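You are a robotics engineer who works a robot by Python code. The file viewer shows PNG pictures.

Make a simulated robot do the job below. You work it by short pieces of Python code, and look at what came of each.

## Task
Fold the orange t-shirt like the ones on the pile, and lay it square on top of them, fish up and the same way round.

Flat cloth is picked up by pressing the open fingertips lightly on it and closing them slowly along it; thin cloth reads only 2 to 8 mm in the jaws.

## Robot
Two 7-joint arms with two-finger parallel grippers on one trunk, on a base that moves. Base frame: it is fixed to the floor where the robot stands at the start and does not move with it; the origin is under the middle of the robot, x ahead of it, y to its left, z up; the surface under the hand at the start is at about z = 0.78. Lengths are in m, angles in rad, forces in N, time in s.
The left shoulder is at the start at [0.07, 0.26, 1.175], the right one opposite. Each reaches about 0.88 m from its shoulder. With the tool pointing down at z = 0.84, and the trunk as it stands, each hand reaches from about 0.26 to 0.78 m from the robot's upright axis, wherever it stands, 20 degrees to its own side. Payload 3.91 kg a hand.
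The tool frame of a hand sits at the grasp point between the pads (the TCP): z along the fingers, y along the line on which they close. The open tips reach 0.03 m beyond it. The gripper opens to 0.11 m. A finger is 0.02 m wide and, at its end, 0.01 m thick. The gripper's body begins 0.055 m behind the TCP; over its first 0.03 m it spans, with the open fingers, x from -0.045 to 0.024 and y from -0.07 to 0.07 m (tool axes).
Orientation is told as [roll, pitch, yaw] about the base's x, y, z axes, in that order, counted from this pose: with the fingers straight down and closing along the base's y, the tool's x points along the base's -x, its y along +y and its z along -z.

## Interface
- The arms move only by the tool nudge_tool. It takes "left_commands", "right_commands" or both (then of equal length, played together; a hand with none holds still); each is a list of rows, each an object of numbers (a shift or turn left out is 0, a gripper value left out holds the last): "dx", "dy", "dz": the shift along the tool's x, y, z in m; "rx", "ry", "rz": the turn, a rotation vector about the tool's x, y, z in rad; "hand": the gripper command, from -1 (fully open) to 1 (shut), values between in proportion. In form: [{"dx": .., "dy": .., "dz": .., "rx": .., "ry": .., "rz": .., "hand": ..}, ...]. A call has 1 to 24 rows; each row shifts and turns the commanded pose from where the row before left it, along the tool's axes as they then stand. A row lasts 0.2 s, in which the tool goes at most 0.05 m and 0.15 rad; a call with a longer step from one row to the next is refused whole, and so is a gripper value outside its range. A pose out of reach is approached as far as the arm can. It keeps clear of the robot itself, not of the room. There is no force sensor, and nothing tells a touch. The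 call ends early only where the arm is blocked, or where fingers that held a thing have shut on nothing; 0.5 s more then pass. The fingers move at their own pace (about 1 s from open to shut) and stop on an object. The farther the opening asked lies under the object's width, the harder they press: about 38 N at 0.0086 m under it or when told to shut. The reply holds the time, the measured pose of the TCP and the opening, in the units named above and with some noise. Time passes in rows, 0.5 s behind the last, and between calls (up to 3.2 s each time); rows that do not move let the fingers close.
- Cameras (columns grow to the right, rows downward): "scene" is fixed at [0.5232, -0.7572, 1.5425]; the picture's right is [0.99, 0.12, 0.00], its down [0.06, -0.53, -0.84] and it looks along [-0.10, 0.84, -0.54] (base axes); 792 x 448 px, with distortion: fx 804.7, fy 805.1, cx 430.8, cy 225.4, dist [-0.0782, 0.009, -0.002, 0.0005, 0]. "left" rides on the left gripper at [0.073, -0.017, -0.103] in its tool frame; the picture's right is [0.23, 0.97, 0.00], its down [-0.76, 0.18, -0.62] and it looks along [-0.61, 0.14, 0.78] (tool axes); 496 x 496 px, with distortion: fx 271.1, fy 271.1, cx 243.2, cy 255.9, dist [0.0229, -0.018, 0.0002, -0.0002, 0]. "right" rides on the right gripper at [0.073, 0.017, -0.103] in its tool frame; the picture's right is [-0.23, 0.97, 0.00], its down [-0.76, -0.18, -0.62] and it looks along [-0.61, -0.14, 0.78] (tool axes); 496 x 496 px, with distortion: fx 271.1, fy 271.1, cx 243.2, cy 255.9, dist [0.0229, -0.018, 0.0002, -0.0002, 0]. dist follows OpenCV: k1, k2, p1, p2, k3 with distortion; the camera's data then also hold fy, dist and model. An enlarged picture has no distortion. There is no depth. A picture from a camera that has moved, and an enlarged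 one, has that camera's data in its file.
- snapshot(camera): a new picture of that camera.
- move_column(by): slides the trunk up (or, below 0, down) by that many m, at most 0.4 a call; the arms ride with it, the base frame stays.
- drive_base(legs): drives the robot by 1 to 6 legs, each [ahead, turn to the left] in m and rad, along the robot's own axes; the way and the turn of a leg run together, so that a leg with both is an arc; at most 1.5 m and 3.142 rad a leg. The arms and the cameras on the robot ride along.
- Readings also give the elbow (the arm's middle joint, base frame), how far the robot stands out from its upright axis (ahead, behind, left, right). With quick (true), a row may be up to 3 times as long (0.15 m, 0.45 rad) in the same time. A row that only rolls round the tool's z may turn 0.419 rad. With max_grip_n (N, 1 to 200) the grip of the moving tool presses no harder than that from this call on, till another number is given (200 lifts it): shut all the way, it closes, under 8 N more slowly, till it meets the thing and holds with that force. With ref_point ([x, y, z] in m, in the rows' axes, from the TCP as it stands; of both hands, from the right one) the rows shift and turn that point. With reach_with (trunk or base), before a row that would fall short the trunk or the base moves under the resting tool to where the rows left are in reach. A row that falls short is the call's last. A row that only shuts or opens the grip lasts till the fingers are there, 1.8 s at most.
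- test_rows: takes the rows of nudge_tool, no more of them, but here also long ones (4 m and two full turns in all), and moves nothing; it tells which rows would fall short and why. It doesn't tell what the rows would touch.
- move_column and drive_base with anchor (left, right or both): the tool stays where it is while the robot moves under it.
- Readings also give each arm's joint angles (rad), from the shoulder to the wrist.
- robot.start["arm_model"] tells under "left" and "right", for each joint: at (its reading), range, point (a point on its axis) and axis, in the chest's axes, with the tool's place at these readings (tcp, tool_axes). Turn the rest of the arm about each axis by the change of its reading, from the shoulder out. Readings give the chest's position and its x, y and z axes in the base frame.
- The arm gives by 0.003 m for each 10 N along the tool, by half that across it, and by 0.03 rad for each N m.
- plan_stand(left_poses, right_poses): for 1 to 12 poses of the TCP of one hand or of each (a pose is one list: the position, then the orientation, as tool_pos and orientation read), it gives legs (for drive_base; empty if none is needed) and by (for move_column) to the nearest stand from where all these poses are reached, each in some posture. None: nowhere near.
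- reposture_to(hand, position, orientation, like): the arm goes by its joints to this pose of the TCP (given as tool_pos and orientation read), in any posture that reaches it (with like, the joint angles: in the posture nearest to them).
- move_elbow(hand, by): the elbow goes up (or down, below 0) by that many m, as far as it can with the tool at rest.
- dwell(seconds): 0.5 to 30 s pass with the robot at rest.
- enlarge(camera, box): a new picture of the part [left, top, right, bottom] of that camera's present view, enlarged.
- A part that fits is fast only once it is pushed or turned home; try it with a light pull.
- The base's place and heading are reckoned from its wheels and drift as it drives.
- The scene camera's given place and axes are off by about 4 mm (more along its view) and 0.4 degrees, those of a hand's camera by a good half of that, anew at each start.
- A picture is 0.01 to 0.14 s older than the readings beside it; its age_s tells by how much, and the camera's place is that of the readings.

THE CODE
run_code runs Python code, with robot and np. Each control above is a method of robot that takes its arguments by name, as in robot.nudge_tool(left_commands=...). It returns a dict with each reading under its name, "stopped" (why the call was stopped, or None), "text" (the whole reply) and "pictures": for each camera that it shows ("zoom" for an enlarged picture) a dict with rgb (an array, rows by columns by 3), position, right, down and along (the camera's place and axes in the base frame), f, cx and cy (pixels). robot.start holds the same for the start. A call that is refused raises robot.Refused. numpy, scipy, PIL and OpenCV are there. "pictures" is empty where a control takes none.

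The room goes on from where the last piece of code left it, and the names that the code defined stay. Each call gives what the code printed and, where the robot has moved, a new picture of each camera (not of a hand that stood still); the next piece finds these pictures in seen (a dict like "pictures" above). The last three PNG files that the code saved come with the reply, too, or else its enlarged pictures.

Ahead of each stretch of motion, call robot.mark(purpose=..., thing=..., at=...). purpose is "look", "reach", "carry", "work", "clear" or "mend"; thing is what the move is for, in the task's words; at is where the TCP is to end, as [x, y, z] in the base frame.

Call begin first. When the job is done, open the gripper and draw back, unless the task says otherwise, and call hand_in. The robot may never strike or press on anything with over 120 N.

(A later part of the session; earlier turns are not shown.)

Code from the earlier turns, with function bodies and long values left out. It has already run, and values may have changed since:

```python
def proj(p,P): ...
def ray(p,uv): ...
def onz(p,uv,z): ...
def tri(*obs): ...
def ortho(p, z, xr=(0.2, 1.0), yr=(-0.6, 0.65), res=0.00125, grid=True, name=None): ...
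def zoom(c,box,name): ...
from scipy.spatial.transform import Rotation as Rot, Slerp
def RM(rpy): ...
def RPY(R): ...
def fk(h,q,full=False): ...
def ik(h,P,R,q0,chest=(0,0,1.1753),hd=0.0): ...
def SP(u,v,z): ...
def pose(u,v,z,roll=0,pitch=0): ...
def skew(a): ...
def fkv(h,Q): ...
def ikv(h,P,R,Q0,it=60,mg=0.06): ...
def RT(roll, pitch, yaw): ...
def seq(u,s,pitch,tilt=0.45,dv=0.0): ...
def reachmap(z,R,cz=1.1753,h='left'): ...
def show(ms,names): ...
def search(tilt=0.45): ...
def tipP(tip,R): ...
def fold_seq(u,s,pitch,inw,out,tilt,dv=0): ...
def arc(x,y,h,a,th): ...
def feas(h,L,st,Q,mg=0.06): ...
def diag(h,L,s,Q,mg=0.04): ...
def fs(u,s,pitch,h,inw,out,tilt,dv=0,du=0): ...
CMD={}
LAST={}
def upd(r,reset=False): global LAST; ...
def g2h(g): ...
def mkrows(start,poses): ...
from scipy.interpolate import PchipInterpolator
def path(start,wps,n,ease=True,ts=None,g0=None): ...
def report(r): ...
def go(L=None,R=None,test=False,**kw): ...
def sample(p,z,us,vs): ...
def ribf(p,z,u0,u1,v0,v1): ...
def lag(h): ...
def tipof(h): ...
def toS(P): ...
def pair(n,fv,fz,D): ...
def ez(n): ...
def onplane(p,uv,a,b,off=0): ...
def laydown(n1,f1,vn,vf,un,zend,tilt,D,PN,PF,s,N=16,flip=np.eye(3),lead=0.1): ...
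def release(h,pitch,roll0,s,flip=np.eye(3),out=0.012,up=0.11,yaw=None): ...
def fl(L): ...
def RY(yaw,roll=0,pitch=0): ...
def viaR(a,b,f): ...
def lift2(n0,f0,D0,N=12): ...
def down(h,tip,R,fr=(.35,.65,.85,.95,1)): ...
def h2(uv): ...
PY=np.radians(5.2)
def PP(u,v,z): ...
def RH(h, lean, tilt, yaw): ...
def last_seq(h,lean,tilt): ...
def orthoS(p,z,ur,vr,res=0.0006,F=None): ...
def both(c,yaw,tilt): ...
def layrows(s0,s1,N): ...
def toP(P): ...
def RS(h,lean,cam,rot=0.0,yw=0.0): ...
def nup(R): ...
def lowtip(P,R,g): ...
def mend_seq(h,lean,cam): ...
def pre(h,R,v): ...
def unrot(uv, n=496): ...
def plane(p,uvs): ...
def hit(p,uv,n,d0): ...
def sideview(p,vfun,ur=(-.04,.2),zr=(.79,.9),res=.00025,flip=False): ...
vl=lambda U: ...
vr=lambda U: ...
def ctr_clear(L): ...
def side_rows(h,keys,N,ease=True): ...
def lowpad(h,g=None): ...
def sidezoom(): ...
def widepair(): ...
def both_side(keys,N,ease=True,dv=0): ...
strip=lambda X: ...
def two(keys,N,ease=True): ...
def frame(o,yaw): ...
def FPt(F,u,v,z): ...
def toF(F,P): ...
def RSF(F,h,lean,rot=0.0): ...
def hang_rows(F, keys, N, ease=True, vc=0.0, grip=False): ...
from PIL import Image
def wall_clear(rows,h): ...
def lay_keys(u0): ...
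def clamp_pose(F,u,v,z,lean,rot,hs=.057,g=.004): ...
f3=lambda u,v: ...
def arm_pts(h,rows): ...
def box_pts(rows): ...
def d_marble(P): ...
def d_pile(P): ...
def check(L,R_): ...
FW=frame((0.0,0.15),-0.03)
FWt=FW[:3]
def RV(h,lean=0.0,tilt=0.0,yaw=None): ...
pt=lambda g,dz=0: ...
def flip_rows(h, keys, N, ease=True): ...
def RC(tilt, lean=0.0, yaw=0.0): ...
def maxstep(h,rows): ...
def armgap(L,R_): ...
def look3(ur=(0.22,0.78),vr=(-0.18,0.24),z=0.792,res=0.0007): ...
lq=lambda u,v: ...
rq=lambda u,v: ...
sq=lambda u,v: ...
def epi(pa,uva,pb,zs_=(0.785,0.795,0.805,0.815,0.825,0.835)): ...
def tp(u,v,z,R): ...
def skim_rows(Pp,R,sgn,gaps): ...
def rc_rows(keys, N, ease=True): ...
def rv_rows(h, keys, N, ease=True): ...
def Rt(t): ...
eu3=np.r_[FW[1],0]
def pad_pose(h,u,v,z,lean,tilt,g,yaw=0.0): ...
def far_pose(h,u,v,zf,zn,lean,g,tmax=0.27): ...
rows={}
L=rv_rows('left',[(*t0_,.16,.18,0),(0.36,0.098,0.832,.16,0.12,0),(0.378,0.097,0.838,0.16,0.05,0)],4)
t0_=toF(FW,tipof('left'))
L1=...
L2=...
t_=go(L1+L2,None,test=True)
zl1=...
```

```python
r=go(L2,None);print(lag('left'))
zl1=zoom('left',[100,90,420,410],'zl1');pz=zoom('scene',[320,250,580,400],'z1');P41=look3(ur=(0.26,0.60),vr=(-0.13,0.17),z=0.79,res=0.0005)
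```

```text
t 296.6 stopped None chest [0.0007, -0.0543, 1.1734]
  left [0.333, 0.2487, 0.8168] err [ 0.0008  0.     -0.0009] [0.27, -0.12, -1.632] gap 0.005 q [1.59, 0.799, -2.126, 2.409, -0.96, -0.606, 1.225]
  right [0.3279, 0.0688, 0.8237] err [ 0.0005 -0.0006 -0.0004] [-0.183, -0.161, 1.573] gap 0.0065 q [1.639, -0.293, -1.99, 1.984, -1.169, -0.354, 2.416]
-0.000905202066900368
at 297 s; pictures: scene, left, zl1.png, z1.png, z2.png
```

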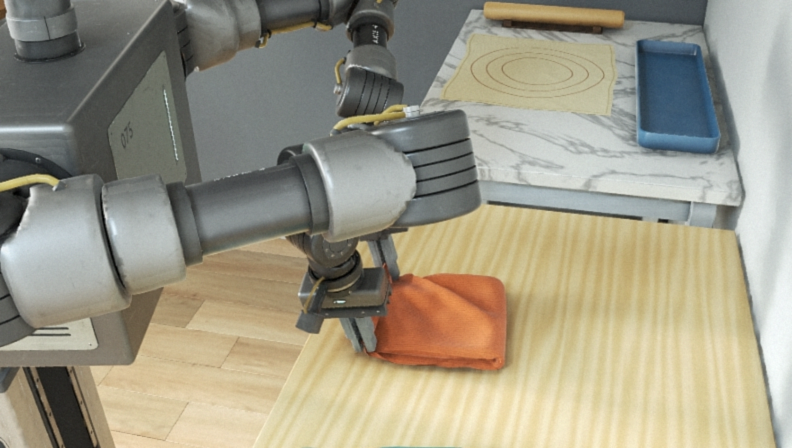

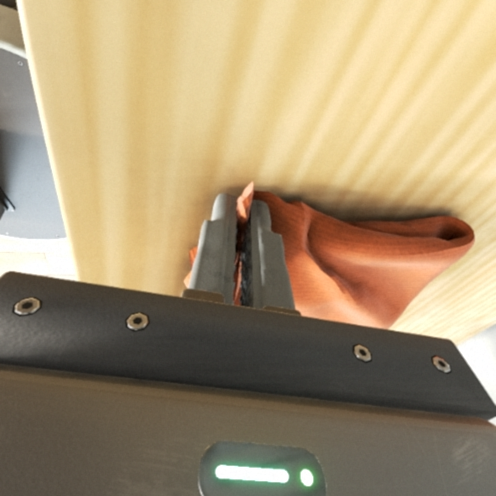

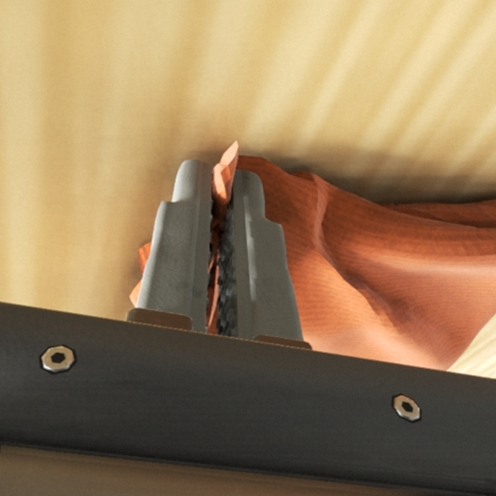

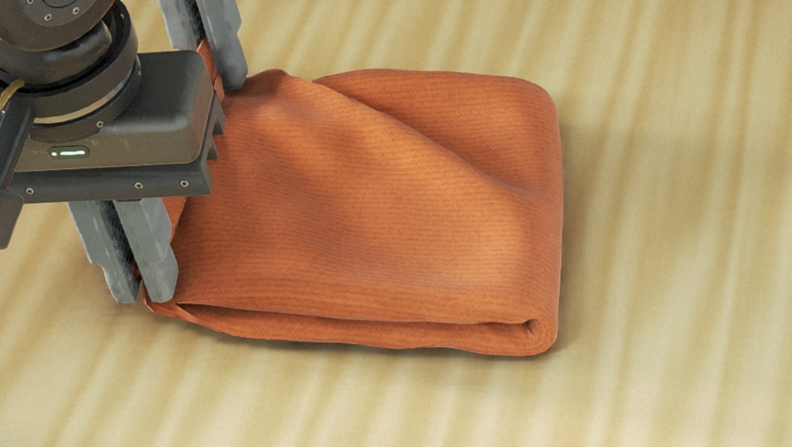

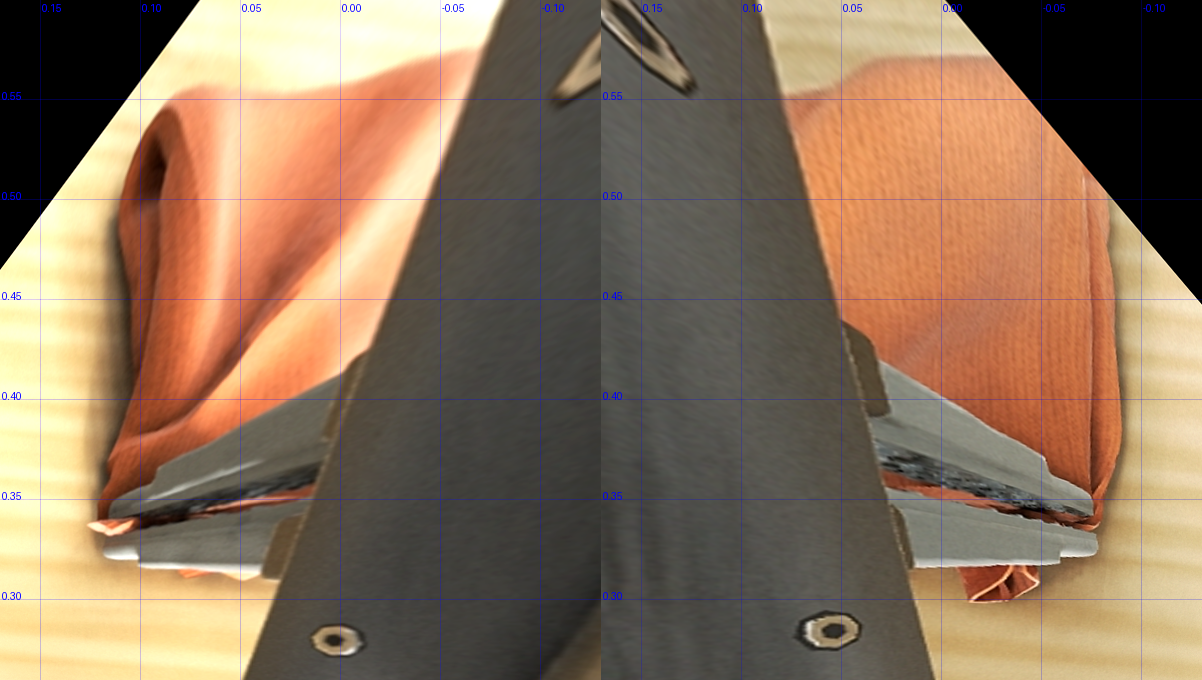

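```python
def far_pose2(h,u,v,zf,tl,lean,g,yaw=0.0):
    R=RV(h,lean,tl,FW[3]+yaw);sg=np.sign(R[:,1]@eu3)
    return (tipP(FPt(FW,u,v,zf)-sg*R[:,1]*g/2,R),R)
t0_=toF(FW,tipof('left'));YW=0.2;F9=(0.348,0.078)
L=rv_rows('left',[(*t0_,.12,.27,0),(0.339,0.099,0.805,.11,0.18,.07),(0.344,0.082,0.806,0.1,0.06,.17),(0.3455,0.0775,0.796,0.08,-0.04,YW)],6)
L+=[far_pose2('left',*F9,0.790,-.08,.08,.005,YW),far_pose2('left',*F9,0.788,-.1,.08,.005,YW)]
L+=[far_pose2('left',*F9,0.7875,tl,.08,g,YW)+(gc,) for g,gc,tl in ((.010,.018,-.13),(.022,.030,-.16),(.034,.042,-.17),(.046,.054,-.16),(.056,.060,-.14),(.060,.060,-.12))]
print(maxstep('left',L),armgap(L,[CMD['right']]*len(L)))
t_=go(L,None,test=True)
if 'every row' in t_['text']:
    r=go(L,None);print(lag('left'))
    zl1=zoom('left',[100,90,420,410],'zl1');Image.fromarray(orthoS(zl1,0.792,(0.26,0.46),(-0.03,0.15),0.0003,FWt)).save('z2.png')
```

```text
(np.float64(0.011), np.float64(0.085)) {'arm': np.float64(0.079), 'box': np.float64(0.063), 'camL': np.float64(0.177), 'camR': np.float64(0.166), 'boxarm': np.float64(0.064)}
every row is in reach
t 300.0 stopped None chest [0.0009, -0.0547, 1.1728]
  left [0.3262, 0.2149, 0.8216] err [ 0.0022 -0.0006  0.0008] [-0.115, -0.082, -1.393] gap 0.0605 q [1.665, 0.592, -2.114, 2.253, -1.045, -0.124, 1.592]
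  right [0.3281, 0.0683, 0.8236] err [ 0.0007 -0.0011 -0.0005] [-0.183, -0.161, 1.571] gap 0.0065 q [1.639, -0.293, -1.99, 1.986, -1.171, -0.353, 2.417]
0.0008196335137991007
at 300 s; pictures: scene, left, zl1.png, z2.png
```

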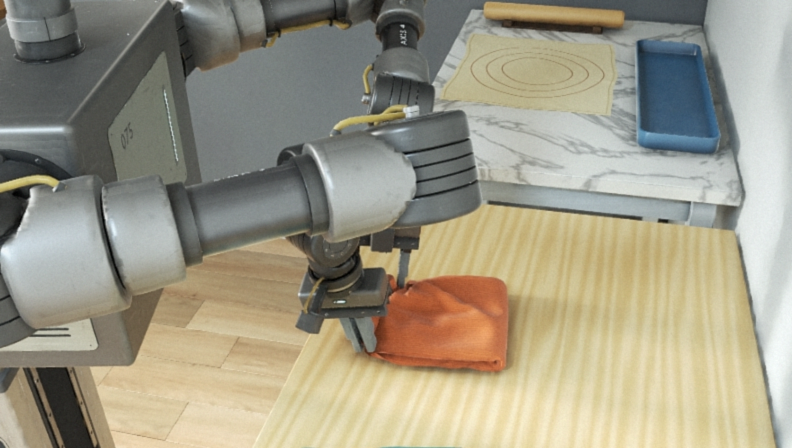

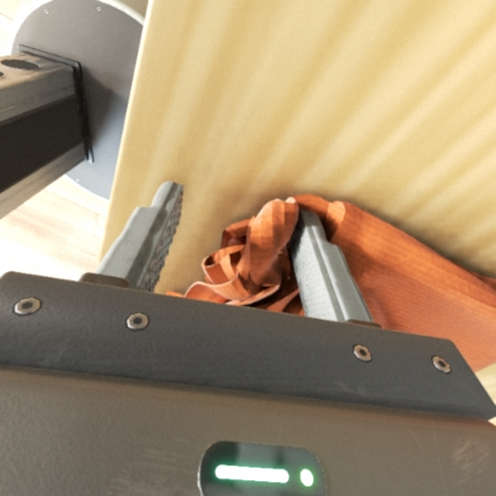

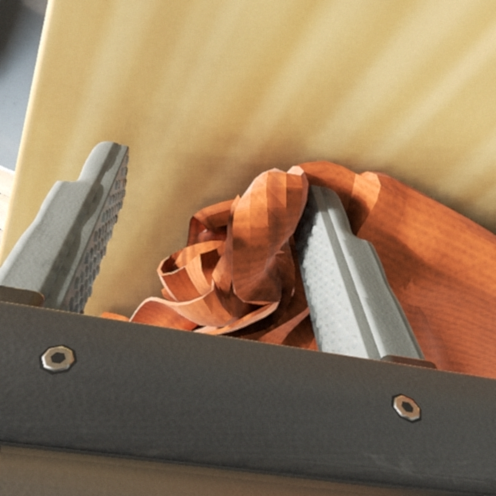

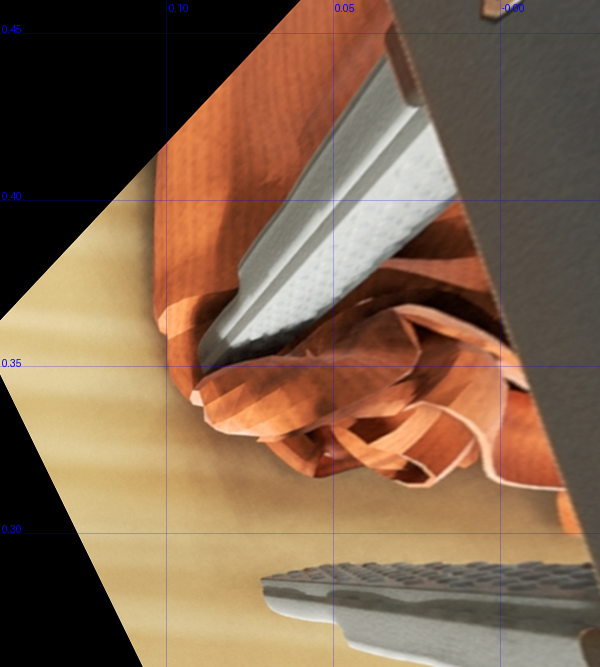

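```python
def hull(w):
    g=np.array([[x,y,z] for x in np.linspace(-.045,.024,5) for y in np.linspace(-.07,.07,11) for z in(-.055,-.07,-.085)]+[[x,y,z] for x in np.linspace(-.055,.024,5) for y in np.linspace(-.07,.07,11) for z in(-.095,-.11)])
    return w[0]+g@w[1].T
def boxgap(L,R_): return round(min(np.linalg.norm(hull(a)[:,None]-hull(b)[None],axis=-1).min() for a,b in zip(L,R_)),3)
F9b=(0.349,0.074);YW2=0.62;G9=0.055
L=[far_pose2('left',0.348,0.078,0.794,-.12,.09,.06,.24),far_pose2('left',0.3485,0.077,0.798,-.12,.11,.058,.35),far_pose2('left',0.349,0.076,0.798,-.1,.12,.057,.47),far_pose2('left',*F9b,0.795,-.06,.13,.056,.58)+(G9,),far_pose2('left',*F9b,0.790,0.0,.13,G9,YW2),far_pose2('left',*F9b,0.7875,0.05,.13,G9,YW2),far_pose2('left',*F9b,0.787,0.075,.13,G9,YW2)]
print(maxstep('left',L),armgap(L,[CMD['right']]*len(L)),boxgap(L,[CMD['right']]*len(L)))
t_=go(L,None,test=True)
```

```text
(np.float64(0.007), np.float64(0.123)) {'arm': np.float64(0.058), 'box': np.float64(0.04), 'camL': np.float64(0.133), 'camR': np.float64(0.131), 'boxarm': np.float64(0.03)} 0.014
every row is in reach
at 300 s; pictures: scene
```

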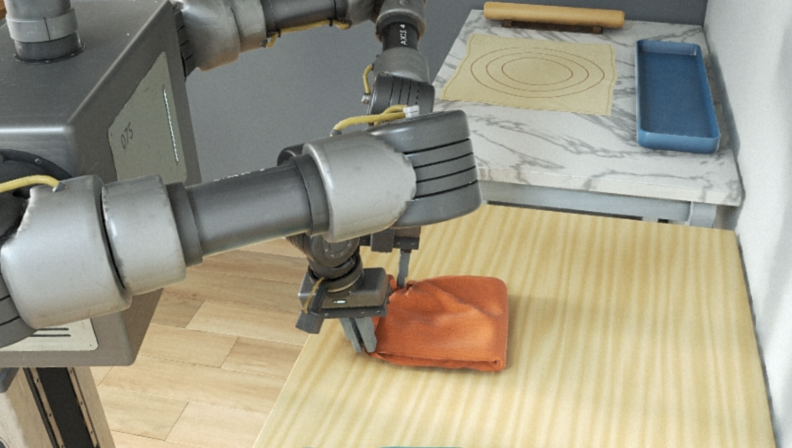

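```python
tr_=toF(FW,tipof('right'))
R_=rv_rows('right',[(*tr_,.16,.18,0),(*(tr_+[0,0,.001]),.28,.18,0)],4);R_+=[R_[-1]]*3
print(boxgap(L,R_))
r=go(L,R_);print(lag('left'))
zl1=zoom('left',[100,90,420,410],'zl1');Image.fromarray(orthoS(zl1,0.79,(0.26,0.46),(-0.03,0.15),0.0003,FWt)).save('z2.png')
```

```text
0.029
t 301.7 stopped None chest [0.0007, -0.0549, 1.1733]
  left [0.3256, 0.1999, 0.8149] err [ 0.0013 -0.0003  0.0003] [0.075, -0.134, -0.988] gap 0.0554 q [1.63, 0.515, -2.149, 2.391, -1.068, -0.492, 2.189]
  right [0.3285, 0.0652, 0.8242] err [ 0.001  -0.0006 -0.0002] [-0.183, -0.274, 1.593] gap 0.0065 q [1.613, -0.218, -1.995, 2.061, -1.105, -0.485, 2.374]
0.0002973339636438421
at 302 s; pictures: scene, right, left, zl1.png, z2.png
```

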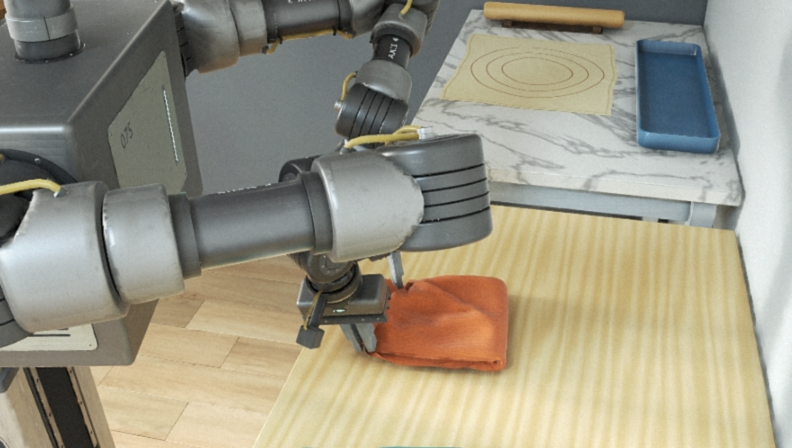

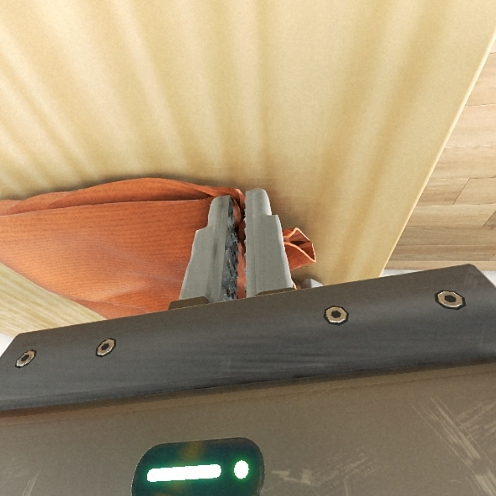

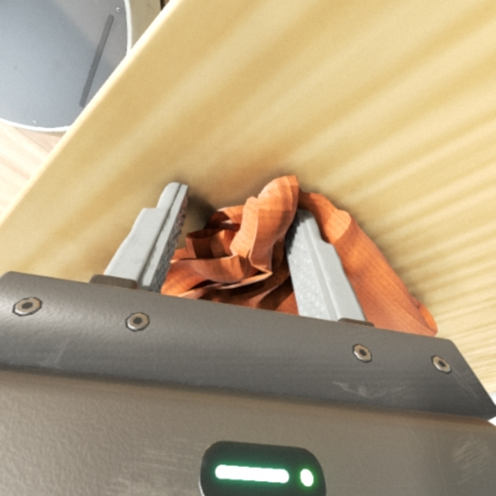

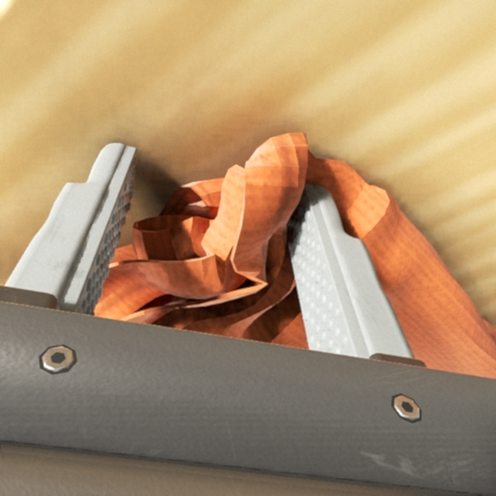

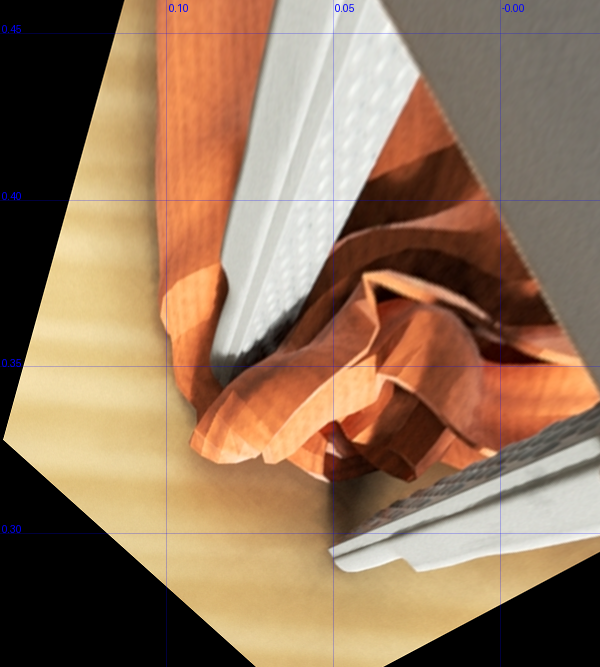

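```python
L=[]
for g,gc in ((.052,.049),(.046,.043),(.040,.037),(.034,.031),(.028,.025),(.022,.019),(.017,0.0),(.014,0.0),(.012,0.0),(.012,0.0)):
    tl=min(0.26,np.arcsin((0.786-0.7812)/g));L.append(far_pose2('left',*F9b,0.786,tl,.13,g,YW2)+(gc,))
print(boxgap(L,[CMD['right']]*len(L)))
t_=go(L,None,test=True)
if 'every row' in t_['text']:
    r=go(L,None);print(lag('left'))
    zl1=zoom('left',[130,110,360,340],'zl1')
```

```text
0.028
every row is in reach
t 304.0 stopped None chest [0.0004, -0.0552, 1.1733]
  left [0.3378, 0.208, 0.8138] err [ 0.0001 -0.0012  0.0006] [0.26, -0.129, -1.014] gap 0.0079 q [1.635, 0.387, -2.22, 2.429, -1.196, -0.689, 2.396]
  right [0.3282, 0.0651, 0.8243] err [ 0.0007 -0.0007 -0.0001] [-0.183, -0.274, 1.593] gap 0.0065 q [1.613, -0.218, -1.995, 2.061, -1.105, -0.485, 2.374]
0.0005954190077713806
at 304 s; pictures: scene, left, zl1.png
```

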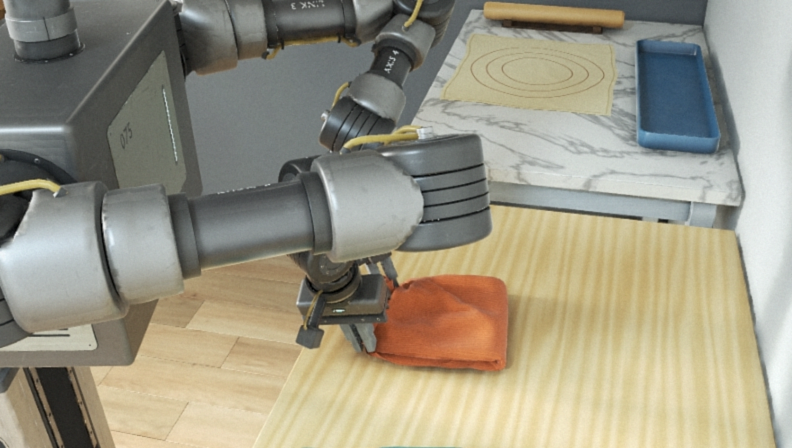

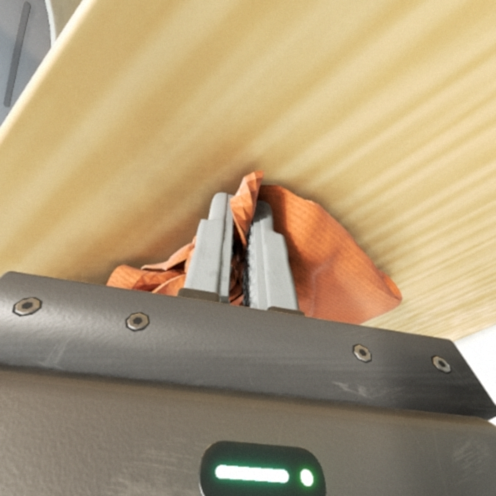

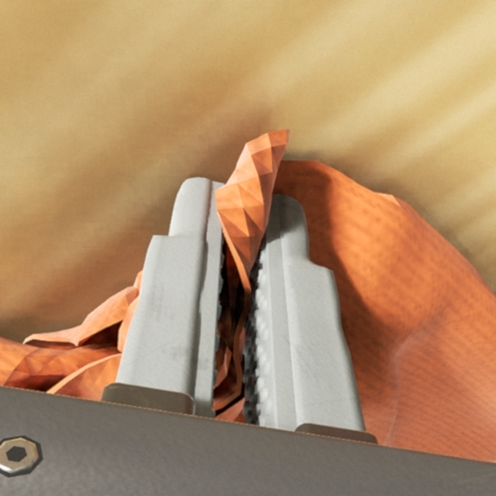

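```python
tl_=toF(FW,tipof('left'));tr_=toF(FW,tipof('right'));print(tl_,tr_)
L=rv_rows('left',[(*tl_,.13,.26,YW2),(0.348,0.080,0.822,.14,0.23,.42),(0.372,0.092,0.89,0.16,0.15,.12)],8)
R_=rv_rows('right',[(*tr_,.28,.18,0),(0.342,-0.066,0.825,.24,0.18,0),(0.368,-0.066,0.89,0.17,0.15,0)],8)
t_=go(L,R_,test=True)
if 'every row' in t_['text']:
    robot.mark(purpose='carry',thing='folded orange t-shirt',at=[float(x) for x in PP(0.2,-0.003,0.885)])
    r=go(L,R_)
    pz=zoom('scene',[320,230,580,400],'z1')
    a=robot.enlarge(camera='left',box=[110,80,400,370])['pictures']['zoom'];b=robot.enlarge(camera='right',box=[70,80,360,370])['pictures']['zoom']
    Image.fromarray(np.hstack([a['rgb'],b['rgb']])).resize((1488,744),Image.BICUBIC).save('z2.png')
```

```text
[0.34428086 0.07063096 0.78445752] [ 0.335 -0.066  0.796]
every row is in reach
t 306.1 stopped None chest [0.0011, -0.0543, 1.1741]
  left [0.3707, 0.2347, 0.9187] err [ 0.0009 -0.0005 -0.0006] [0.148, -0.164, -1.504] gap 0.0076 q [1.888, 0.745, -2.018, 2.381, -1.073, -0.138, 1.496]
  right [0.3625, 0.068, 0.9185] err [ 0.0012 -0.0001 -0.0007] [-0.148, -0.167, 1.571] gap 0.0065 q [1.831, -0.168, -1.819, 2.021, -1.182, -0.115, 2.344]
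at 306 s; pictures: scene, right, left, z1.png, z2.png
```

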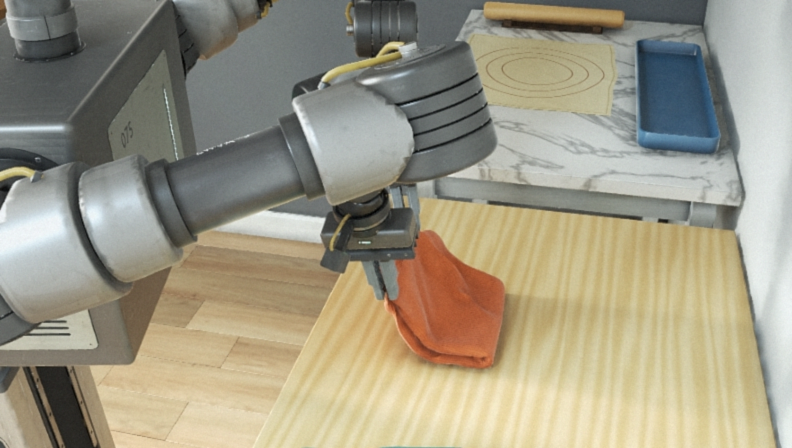

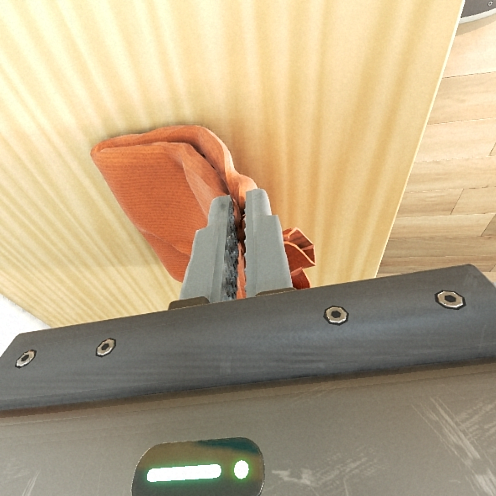

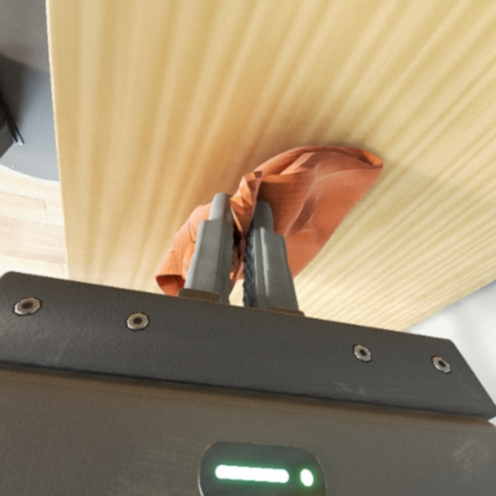

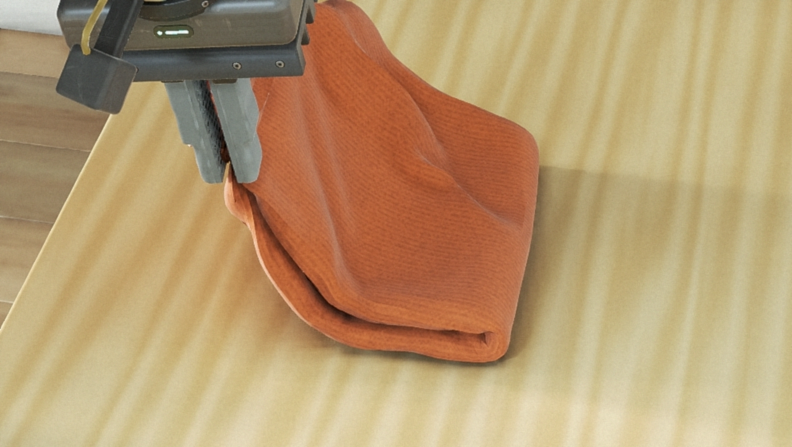

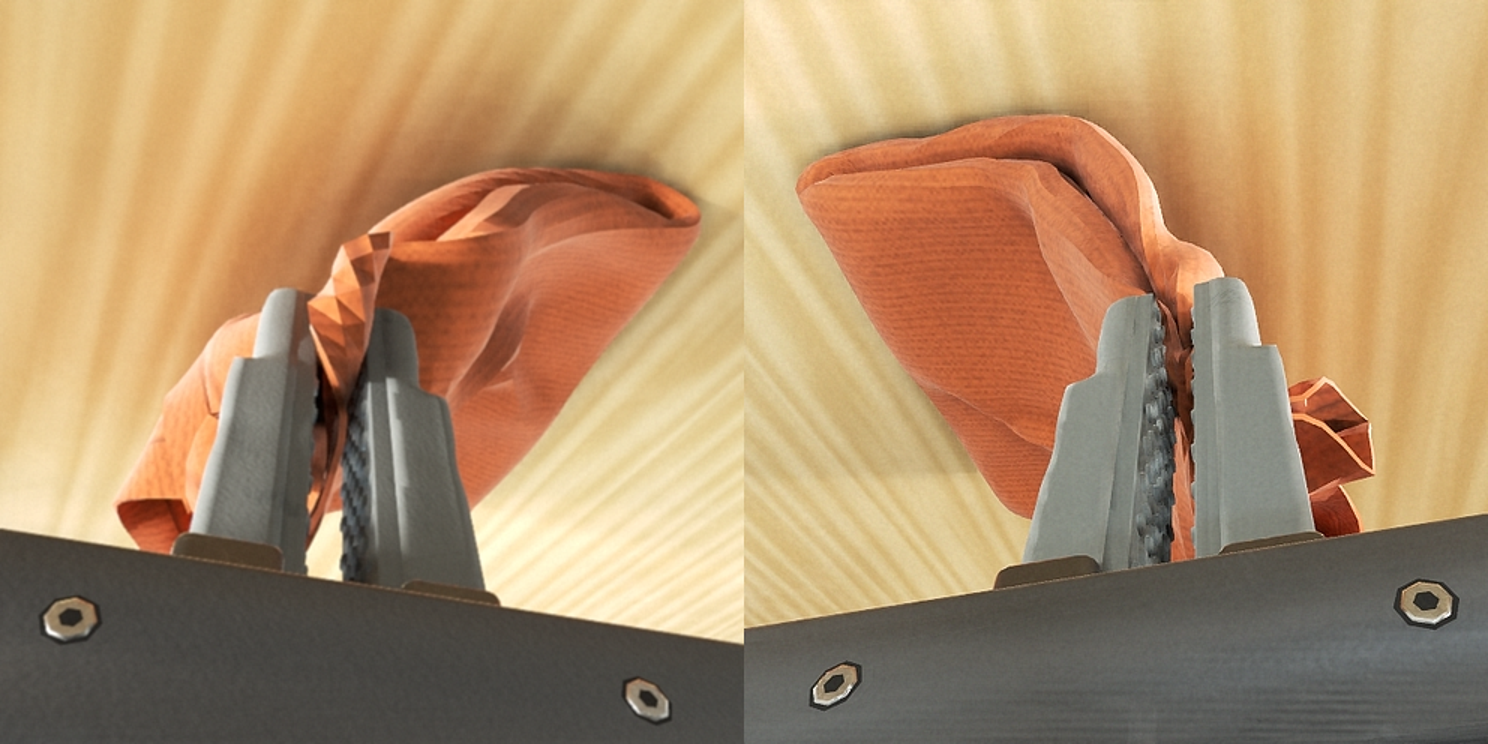

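```python
HSP=0.083;VCP=-0.004
def pk_pose(c,yaw,tilt,lean=0.17,hs=HSP):
    e=np.array([-np.sin(yaw),np.cos(yaw),0]);out=[]
    for h,s in (('left',1),('right',-1)):
        R=RH(h,lean,tilt,yaw+(0.06 if h=='left' else 0));out.append((tipP(np.array(c)+s*hs*e,R),R))
    return out
LK=[(-0.03,1.08,-.1),(-0.025,1.012,-.1),(0.03,0.985,-.25),(0.09,0.94,-.45),(0.14,0.89,-.6),(0.17,0.868,-.7),(0.205,0.858,-.75)]
for leg in ([0,-.3],[0,-.4],[-.04,-.3],[-.04,-.4],[-.07,-.3],[-.07,-.4],[-.04,-.5]):
    bx,by,bh=arc(0.001,-0.0545,0.152,*leg);st=np.array([[bx,by,bh,1.174]]);o=''
    for i,h in enumerate(('left','right')):
        Q=np.array(LAST[h+'_joint angles']);oks=[];q2=[];q4=[];el=[]
        for u,z,t in LK:
            ok,Qs=feas(h,[pk_pose(PP(u,VCP,z),PY,t)[i]],st,Q,mg=.03);Q=Qs[0][0];oks.append(int(ok[0]));q2.append(Q[1]);q4.append(Q[3])
            el.append(np.array([bx,by,1.174])+Rot.from_euler('z',bh).as_matrix()@fk(h,Q,True)[2][3])
        o+=' %s %s q2min %.2f q4 %.2f-%.2f q7 %.2f'%(h,''.join(map(str,oks)),min(q2),min(q4),max(q4),Q[6])
    el=np.array(el);print(leg,np.round([bx,by,bh],3),o,'elbow',el[:,1].min().round(2),el[:,2].min().round(2))
```

```text
[0, -0.3] [ 0.001 -0.054 -0.148]  left 1111111 q2min -0.10 q4 0.97-2.19 q7 1.72 right 1011100 q2min -0.04 q4 0.85-2.48 q7 0.42 elbow -0.61 1.19
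[0, -0.4] [ 0.001 -0.054 -0.248]  left 1111111 q2min -0.02 q4 1.15-2.27 q7 1.75 right 1111100 q2min -0.14 q4 0.83-2.42 q7 0.50 elbow -0.61 1.19
[-0.04, -0.3] [-0.039 -0.055 -0.148]  left 1111111 q2min -0.19 q4 0.65-2.11 q7 1.66 right 1111000 q2min -0.04 q4 0.84-2.37 q7 0.56 elbow -0.6 1.2
[-0.04, -0.4] [-0.039 -0.053 -0.248]  left 1111111 q2min 0.00 q4 0.88-2.19 q7 1.63 right 1111000 q2min -0.14 q4 0.82-2.26 q7 0.73 elbow -0.59 1.2
[-0.07, -0.3] [-0.069 -0.055 -0.148]  left 1111110 q2min -0.19 q4 0.55-2.04 q7 1.87 right 1111000 q2min -0.04 q4 0.80-2.24 q7 0.71 elbow -0.59 1.2
[-0.07, -0.4] [-0.068 -0.051 -0.248]  left 1111111 q2min -0.09 q4 0.62-2.12 q7 1.62 right 1111000 q2min -0.13 q4 0.83-2.14 q7 0.75 elbow -0.58 1.21
[-0.04, -0.5] [-0.038 -0.051 -0.348]  left 1111111 q2min 0.11 q4 1.07-2.28 q7 1.66 right 1111000 q2min -0.23 q4 0.85-2.15 q7 0.80 elbow -0.58 1.21
at 306 s; pictures: none, as the robot has not moved
```

```python
for leg in ([0,-.35],[0.03,-.35],[0,-.25],[0.03,-.45]):
  bx,by,bh=arc(0.001,-0.0545,0.152,*leg);st=np.array([[bx,by,bh,1.174]])
  for ln in (0.17,0.35):
    for te in (-.45,-.6,-.75):
        o=''
        for i,h in enumerate(('left','right')):
            Q=np.array(LAST[h+'_joint angles']);oks=[]
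            for u,z,t in LK:
                ok,Qs=feas(h,[pk_pose(PP(u,VCP,z),PY,min(-.15,t/-.75*te),ln)[i]],st,Q,mg=.03);Q=Qs[0][0];oks.append(int(ok[0]))
            o+=' %s %s %s'%(h[0],''.join(map(str,oks)),np.round(Q,2))
        print(leg,ln,te,o)
```

```text
[0, -0.35] 0.17 -0.45  l 1111111 [ 1.74  0.09 -2.12  1.37 -0.81  0.69  1.81] r 1111111 [ 1.68 -0.07 -2.41  0.76 -1.44  1.04  0.39]
[0, -0.35] 0.17 -0.6  l 1111111 [ 1.7   0.06 -2.16  1.22 -0.79  0.9   1.76] r 1111110 [ 1.69 -0.1  -2.54  0.8  -1.37  1.18  0.44]
[0, -0.35] 0.17 -0.75  l 1111111 [ 1.66  0.02 -2.23  1.06 -0.77  1.13  1.72] r 1111100 [ 1.68 -0.09 -2.54  0.83 -1.4   1.21  0.46]
[0, -0.35] 0.35 -0.45  l 1111111 [ 1.7   0.24 -2.06  1.51 -0.68  0.54  1.86] r 1111111 [ 1.66  0.03 -2.36  0.78 -1.35  1.13  0.42]
[0, -0.35] 0.35 -0.6  l 1111111 [ 1.66  0.22 -2.07  1.39 -0.67  0.73  1.85] r 1111110 [ 1.69 -0.01 -2.54  0.84 -1.17  1.3   0.59]
[0, -0.35] 0.35 -0.75  l 1111111 [ 1.62  0.2  -2.09  1.25 -0.65  0.93  1.84] r 1111100 [ 1.71  0.02 -2.54  0.95 -1.02  1.32  0.79]
[0.03, -0.35] 0.17 -0.45  l 1111111 [ 1.76  0.12 -2.11  1.51 -0.77  0.61  1.9 ] r 1011111 [ 1.85  0.05 -2.54  1.26 -0.85  1.    0.95]
[0.03, -0.35] 0.17 -0.6  l 1111111 [ 1.71  0.11 -2.13  1.38 -0.75  0.8   1.86] r 1011110 [ 1.68 -0.1  -2.54  0.83 -1.44  1.19  0.39]
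[0.03, -0.35] 0.17 -0.75  l 1111111 [ 1.67  0.08 -2.17  1.24 -0.73  1.    1.82] r 1011100 [ 1.68 -0.09 -2.54  0.88 -1.44  1.21  0.43]
[0.03, -0.35] 0.35 -0.45  l 1111111 [ 1.72  0.26 -2.07  1.64 -0.64  0.46  1.94] r 1111111 [ 1.84  0.15 -2.54  1.27 -0.67  1.06  1.04]
[0.03, -0.35] 0.35 -0.6  l 1111111 [ 1.67  0.25 -2.07  1.53 -0.61  0.64  1.92] r 1111110 [ 1.69 -0.   -2.54  0.88 -1.23  1.3   0.54]
[0.03, -0.35] 0.35 -0.75  l 1111111 [ 1.63  0.24 -2.08  1.41 -0.59  0.83  1.92] r 1111110 [ 1.69  0.   -2.54  0.92 -1.23  1.33  0.6 ]
[0, -0.25] 0.17 -0.45  l 1111111 [ 1.74 -0.08 -2.17  1.22 -0.79  0.8   1.77] r 1011111 [ 1.84  0.15 -2.54  1.22 -0.92  1.    0.89]
[0, -0.25] 0.17 -0.6  l 1111111 [ 1.7  -0.12 -2.23  1.05 -0.77  1.03  1.72] r 1011110 [ 1.68  0.01 -2.54  0.83 -1.44  1.17  0.39]
[0, -0.25] 0.17 -0.75  l 1111111 [ 1.64 -0.17 -2.33  0.87 -0.72  1.28  1.71] r 1011100 [ 1.68  0.02 -2.54  0.88 -1.44  1.2   0.43]
[0, -0.25] 0.35 -0.45  l 1111111 [ 1.7   0.09 -2.07  1.38 -0.68  0.62  1.82] r 1111111 [ 1.76  0.27 -2.36  1.15 -1.05  1.    0.77]
[0, -0.25] 0.35 -0.6  l 1111111 [ 1.66  0.06 -2.1   1.24 -0.67  0.83  1.81] r 1111110 [ 1.69  0.1  -2.54  0.87 -1.27  1.29  0.5 ]
[0, -0.25] 0.35 -0.75  l 1111111 [ 1.61  0.02 -2.13  1.09 -0.65  1.04  1.8 ] r 1111100 [ 1.68  0.1  -2.54  0.91 -1.27  1.32  0.56]
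[0.03, -0.45] 0.17 -0.45  l 1111111 [ 1.74  0.28 -2.06  1.63 -0.82  0.52  1.93] r 1111111 [ 1.68 -0.15 -2.36  0.79 -1.44  1.01  0.41]
[0.03, -0.45] 0.17 -0.6  l 1111111 [ 1.7   0.28 -2.07  1.51 -0.8   0.71  1.87] r 1111110 [ 1.7  -0.2  -2.54  0.82 -1.34  1.2   0.47]
[0.03, -0.45] 0.17 -0.75  l 1111111 [ 1.66  0.26 -2.1   1.38 -0.79  0.9   1.83] r 1111100 [ 1.69 -0.19 -2.54  0.86 -1.36  1.22  0.49]
[0.03, -0.45] 0.35 -0.45  l 1111111 [ 1.94  0.23 -2.53  1.78 -0.13  0.44  2.16] r 1111111 [ 1.67 -0.05 -2.31  0.82 -1.35  1.09  0.45]
[0.03, -0.45] 0.35 -0.6  l 1111111 [ 1.88  0.25 -2.53  1.68 -0.06  0.62  2.19] r 1111110 [ 1.7  -0.11 -2.54  0.86 -1.13  1.31  0.62]
[0.03, -0.45] 0.35 -0.75  l 1111111 [ 1.81  0.27 -2.53  1.57  0.02  0.79  2.25] r 1111100 [ 1.72 -0.08 -2.54  0.95 -1.01  1.33  0.8 ]
at 306 s; pictures: none, as the robot has not moved
```

```python
for leg,zc in (([0,-.35],1.174),([0,-.35],1.25),([0,-.35],1.32),([0,-.42],1.25),([0,-.42],1.32),([0,-.42],1.38)):
  bx,by,bh=arc(0.001,-0.0545,0.152,*leg);st=np.array([[bx,by,bh,zc]])
  for ln in (0.28,):
    for te in (-.5,-.65,-.8):
        o=''
        for i,h in enumerate(('left','right')):
            Q=np.array(LAST[h+'_joint angles']);oks=[];q4=[]
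            for u,z,t in LK:
                ok,Qs=feas(h,[pk_pose(PP(u,VCP,z),PY,min(-.2,t/-.75*te),ln)[i]],st,Q,mg=.03);Q=Qs[0][0];oks.append(int(ok[0]));q4.append(Q[3])
            o+=' %s %s %s %.2f'%(h[0],''.join(map(str,oks)),np.round(Q,2),max(q4))
        print(leg,zc,te,o)
```

```text
[0, -0.35] 1.174 -0.5  l 1111111 [ 1.7   0.18 -2.08  1.42 -0.73  0.66  1.83] 2.29 r 1111110 [ 1.69 -0.05 -2.54  0.8  -1.24  1.24  0.51] 2.37
[0, -0.35] 1.174 -0.65  l 1111111 [ 1.66  0.16 -2.11  1.28 -0.72  0.86  1.8 ] 2.29 r 1111100 [ 1.69 -0.04 -2.54  0.84 -1.25  1.27  0.55] 2.37
[0, -0.35] 1.174 -0.8  l 1111111 [ 1.62  0.12 -2.15  1.13 -0.7   1.07  1.79] 2.29 r 1111100 [ 1.71 -0.02 -2.54  0.94 -1.15  1.29  0.7 ] 2.37
[0, -0.35] 1.25 -0.5  l 1111111 [ 1.56  0.14 -2.13  1.3  -0.7   0.61  1.75] 2.30 r 1111110 [ 1.54 -0.06 -2.54  0.68 -1.16  1.17  0.53] 2.39
[0, -0.35] 1.25 -0.65  l 1111111 [ 1.52  0.1  -2.16  1.14 -0.69  0.84  1.72] 2.30 r 1111100 [ 1.57 -0.03 -2.54  0.81 -1.07  1.19  0.68] 2.39
[0, -0.35] 1.25 -0.8  l 1111111 [ 1.48  0.05 -2.22  0.95 -0.67  1.09  1.7 ] 2.30 r 1111100 [ 1.58 -0.01 -2.54  0.89 -1.04  1.22  0.77] 2.39
[0, -0.35] 1.32 -0.5  l 1111111 [ 1.42  0.08 -2.17  1.12 -0.67  0.61  1.65] 2.30 r 1111110 [ 1.42 -0.05 -2.54  0.66 -0.98  1.09  0.66] 2.39
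[0, -0.35] 1.32 -0.65  l 1111111 [ 1.38  0.02 -2.22  0.93 -0.66  0.88  1.62] 2.30 r 1111100 [ 1.45 -0.02 -2.54  0.76 -0.94  1.12  0.76] 2.39
[0, -0.35] 1.32 -0.8  l 1111111 [ 1.32 -0.06 -2.33  0.67 -0.62  1.18  1.62] 2.30 r 1111100 [ 1.46 -0.01 -2.54  0.8  -0.99  1.15  0.76] 2.39
[0, -0.42] 1.25 -0.5  l 1111111 [ 1.57  0.25 -2.12  1.4  -0.68  0.56  1.78] 2.36 r 1111110 [ 1.55 -0.12 -2.54  0.71 -1.07  1.16  0.62] 2.32
[0, -0.42] 1.25 -0.65  l 1111111 [ 1.53  0.22 -2.14  1.25 -0.67  0.77  1.75] 2.36 r 1111100 [ 1.58 -0.09 -2.54  0.82 -0.98  1.18  0.76] 2.32
[0, -0.42] 1.25 -0.8  l 1111111 [ 1.49  0.18 -2.18  1.09 -0.65  1.    1.73] 2.36 r 1111000 [ 1.6  -0.07 -2.54  0.89 -0.99  1.21  0.81] 2.32
[0, -0.42] 1.32 -0.5  l 1111111 [ 1.43  0.19 -2.16  1.24 -0.64  0.55  1.69] 2.36 r 1111110 [ 1.44 -0.1  -2.54  0.69 -0.9   1.08  0.73] 2.32
[0, -0.42] 1.32 -0.65  l 1111111 [ 1.39  0.15 -2.19  1.06 -0.64  0.79  1.66] 2.36 r 1111100 [ 1.46 -0.09 -2.54  0.75 -0.91  1.11  0.78] 2.32
[0, -0.42] 1.32 -0.8  l 1111111 [ 1.34  0.08 -2.25  0.85 -0.62  1.06  1.65] 2.36 r 1111000 [ 1.48 -0.08 -2.54  0.79 -0.97  1.14  0.78] 2.32
[0, -0.42] 1.38 -0.5  l 1111111 [ 1.3   0.13 -2.18  1.04 -0.62  0.58  1.6 ] 2.32 r 1111100 [ 1.24 -0.17 -2.54  0.35 -1.04  1.07  0.51] 2.28
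[0, -0.42] 1.38 -0.65  l 1111111 [ 1.26  0.06 -2.24  0.81 -0.62  0.87  1.57] 2.32 r 1111100 [ 1.36 -0.08 -2.54  0.66 -0.86  1.04  0.77] 2.28
[0, -0.42] 1.38 -0.8  l 1111111 [ 1.17 -0.05 -2.38  0.49 -0.54  1.23  1.61] 2.32 r 1111000 [ 1.22 -0.2  -2.54  0.42 -1.21  1.2   0.48] 2.28
at 306 s; pictures: none, as the robot has not moved
```

```python
def pk_rows(keys,N,ease=True):
    # keys: x,y,z,yaw,tilt,lean,half spread
    K=np.array(keys,float);s=np.r_[0,np.cumsum(np.linalg.norm(np.diff(K[:,:3],axis=0),axis=1)+0.1*np.linalg.norm(np.diff(K[:,3:6],axis=0),axis=1)+1e-5)]
    f=PchipInterpolator(s/s[-1],K);L=[];R_=[]
    for t in (ez(N) if ease else np.arange(1,N+1)/N):
        k=f(min(t,1));a,b=pk_pose(k[:3],k[3],k[4],k[5],k[6]);L.append(a);R_.append(b)
    return L,R_
TURN=-0.35;b0=np.array([0.001,-0.0545]);h0=0.152
tgt=PP(-0.02,VCP,1.09);Rz=lambda a:np.array([[np.cos(a),-np.sin(a)],[np.sin(a),np.cos(a)]])
pre=b0+Rz(-TURN)@(tgt[:2]-b0);print(pre)
c=(tipof('left')+tipof('right'))/2
keys=[(*c,FW[3],.15,.165,.079),(0.395,0.135,0.99,0.0,0.0,.18,.081),(0.39,0.05,1.075,0.15,-.12,.22,.083),(0.365,-0.06,1.092,0.32,-.18,.26,.083),(*pre,1.09,PY-TURN,-.2,.28,.083)]
L,R_=pk_rows(keys,16)
print(maxstep('left',L),maxstep('right',R_),np.round(L[0][0]-CMD['left'][0],4),np.round(R_[0][0]-CMD['right'][0],4),ctr_clear(R_))
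A,_=arm_pts('right',R_);el=A[-1][0];print('elbow before',el.round(3),'after',np.r_[b0+Rz(TURN)@(el[:2]-b0),el[2]].round(3))
t_=go(L,R_,test=True)
```

```text
[ 0.33397341 -0.14298494]
(np.float64(0.037), np.float64(0.064)) (np.float64(0.038), np.float64(0.06)) [0.0038 0.0004 0.0146] [ 0.0076 -0.0006  0.0147] 0.398
elbow before [ 0.381 -0.511  1.337] after [ 0.202 -0.613  1.337]
every row is in reach
at 306 s; pictures: scene
```

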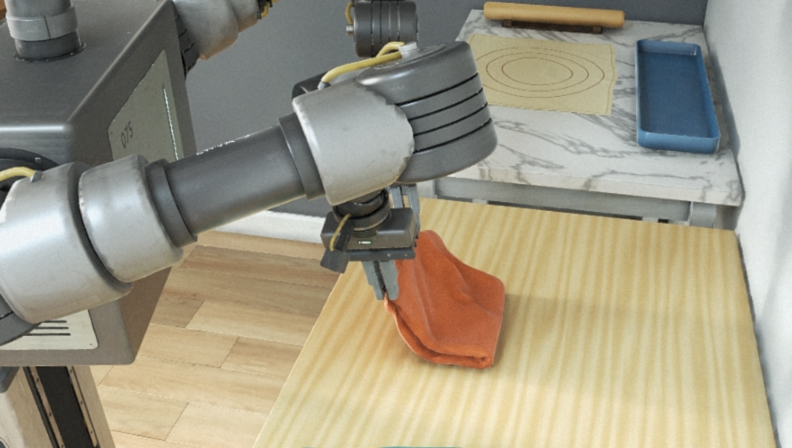

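```python
import inspect
print(maxstep('left',L),maxstep('right',R_))
print([np.round(l[0],3) for l in L[::3]],[l[2] if len(l)>2 else None for l in L][:3])
r=go(L,R_)
```

```text
(np.float64(0.037), np.float64(0.064)) (np.float64(0.038), np.float64(0.06))
[array([0.374, 0.236, 0.934]), array([0.393, 0.226, 1.002]), array([0.388, 0.178, 1.081]), array([0.364, 0.086, 1.116]), array([ 0.327, -0.003,  1.12 ]), array([ 0.3  , -0.058,  1.118])] [None, None, None]
t 309.6 stopped None chest [0.0003, -0.0557, 1.173]
  left [0.3002, -0.0593, 1.1179] err [ 0.0006 -0.0014 -0.0004] [-0.209, -0.269, -1.014] gap 0.0076 q [2.192, 0.115, -1.492, 2.203, -0.935, 0.428, 2.742]
  right [0.3782, -0.2248, 1.1177] err [ 0.0001 -0.0017 -0.0006] [0.206, -0.279, 1.955] gap 0.0065 q [2.285, 0.792, -1.772, 2.274, -1.213, 0.853, 1.382]
at 310 s; pictures: scene, right, left
```

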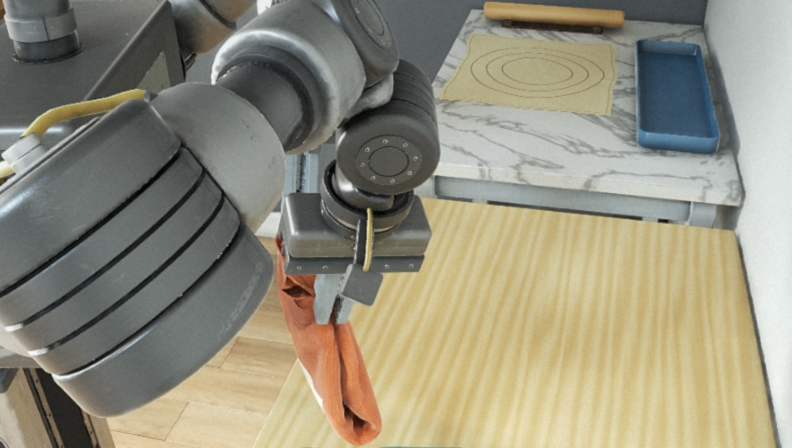

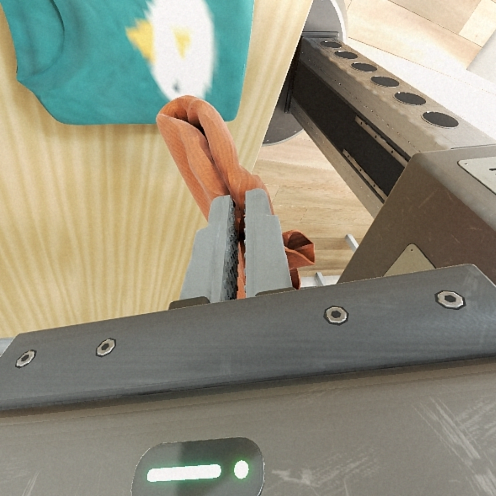

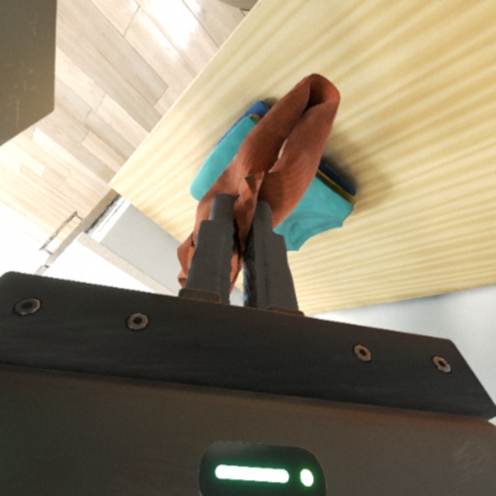

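```python
r=robot.drive_base(legs=[[0,TURN]]);upd(r,True);report(r)
print(r['text'])
for h in ('left','right'): print(h,np.round(toP(tipof(*CMD[h])),4))
```

```text
t 312.4 stopped None chest [0.0014, -0.054, 1.173]
  left [0.2817, -0.1603, 1.1175] err [0. 0. 0.] [-0.213, -0.271, -1.358] gap 0.0076 q [2.19, 0.115, -1.491, 2.203, -0.935, 0.426, 2.747]
  right [0.2982, -0.3425, 1.1175] err [0. 0. 0.] [0.208, -0.278, 1.607] gap 0.0065 q [2.285, 0.792, -1.772, 2.274, -1.213, 0.855, 1.379]
clock: 312.4
left_tool_pos: [0.2817, -0.1603, 1.1175]
left_orientation: [-0.213, -0.271, -1.358]
left_finger_gap: 0.0076
left_joint angles: [2.19, 0.115, -1.491, 2.203, -0.935, 0.426, 2.747]
left_elbow: [0.424, 0.14, 1.395]
right_tool_pos: [0.2982, -0.3425, 1.1175]
right_orientation: [0.208, -0.278, 1.607]
right_finger_gap: 0.0065
right_joint angles: [2.285, 0.792, -1.772, 2.274, -1.213, 0.855, 1.379]
right_elbow: [0.188, -0.61, 1.356]
trunk travel left (down, up): [-0.683, 0.257]
robot x, y, heading: [0.0018, -0.0519, -0.197]
stands out: [0.46, 0.28, 0.34, 0.58]
chest position: [0.0014, -0.054, 1.173]
chest axes: [[0.981, -0.194, -0.0004], [0.194, 0.981, -0.0008], [0.0006, 0.0007, 1.0]]
Traceback (most recent call last):
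  File "code185", line 3, in <module>
    for h in ('left','right'): print(h,np.round(toP(tipof(*CMD[h])),4))
                                                    ~~~~~^^^^^^^^^
TypeError: tipof() takes 1 positional argument but 2 were given
at 312 s; pictures: scene, right, left
```

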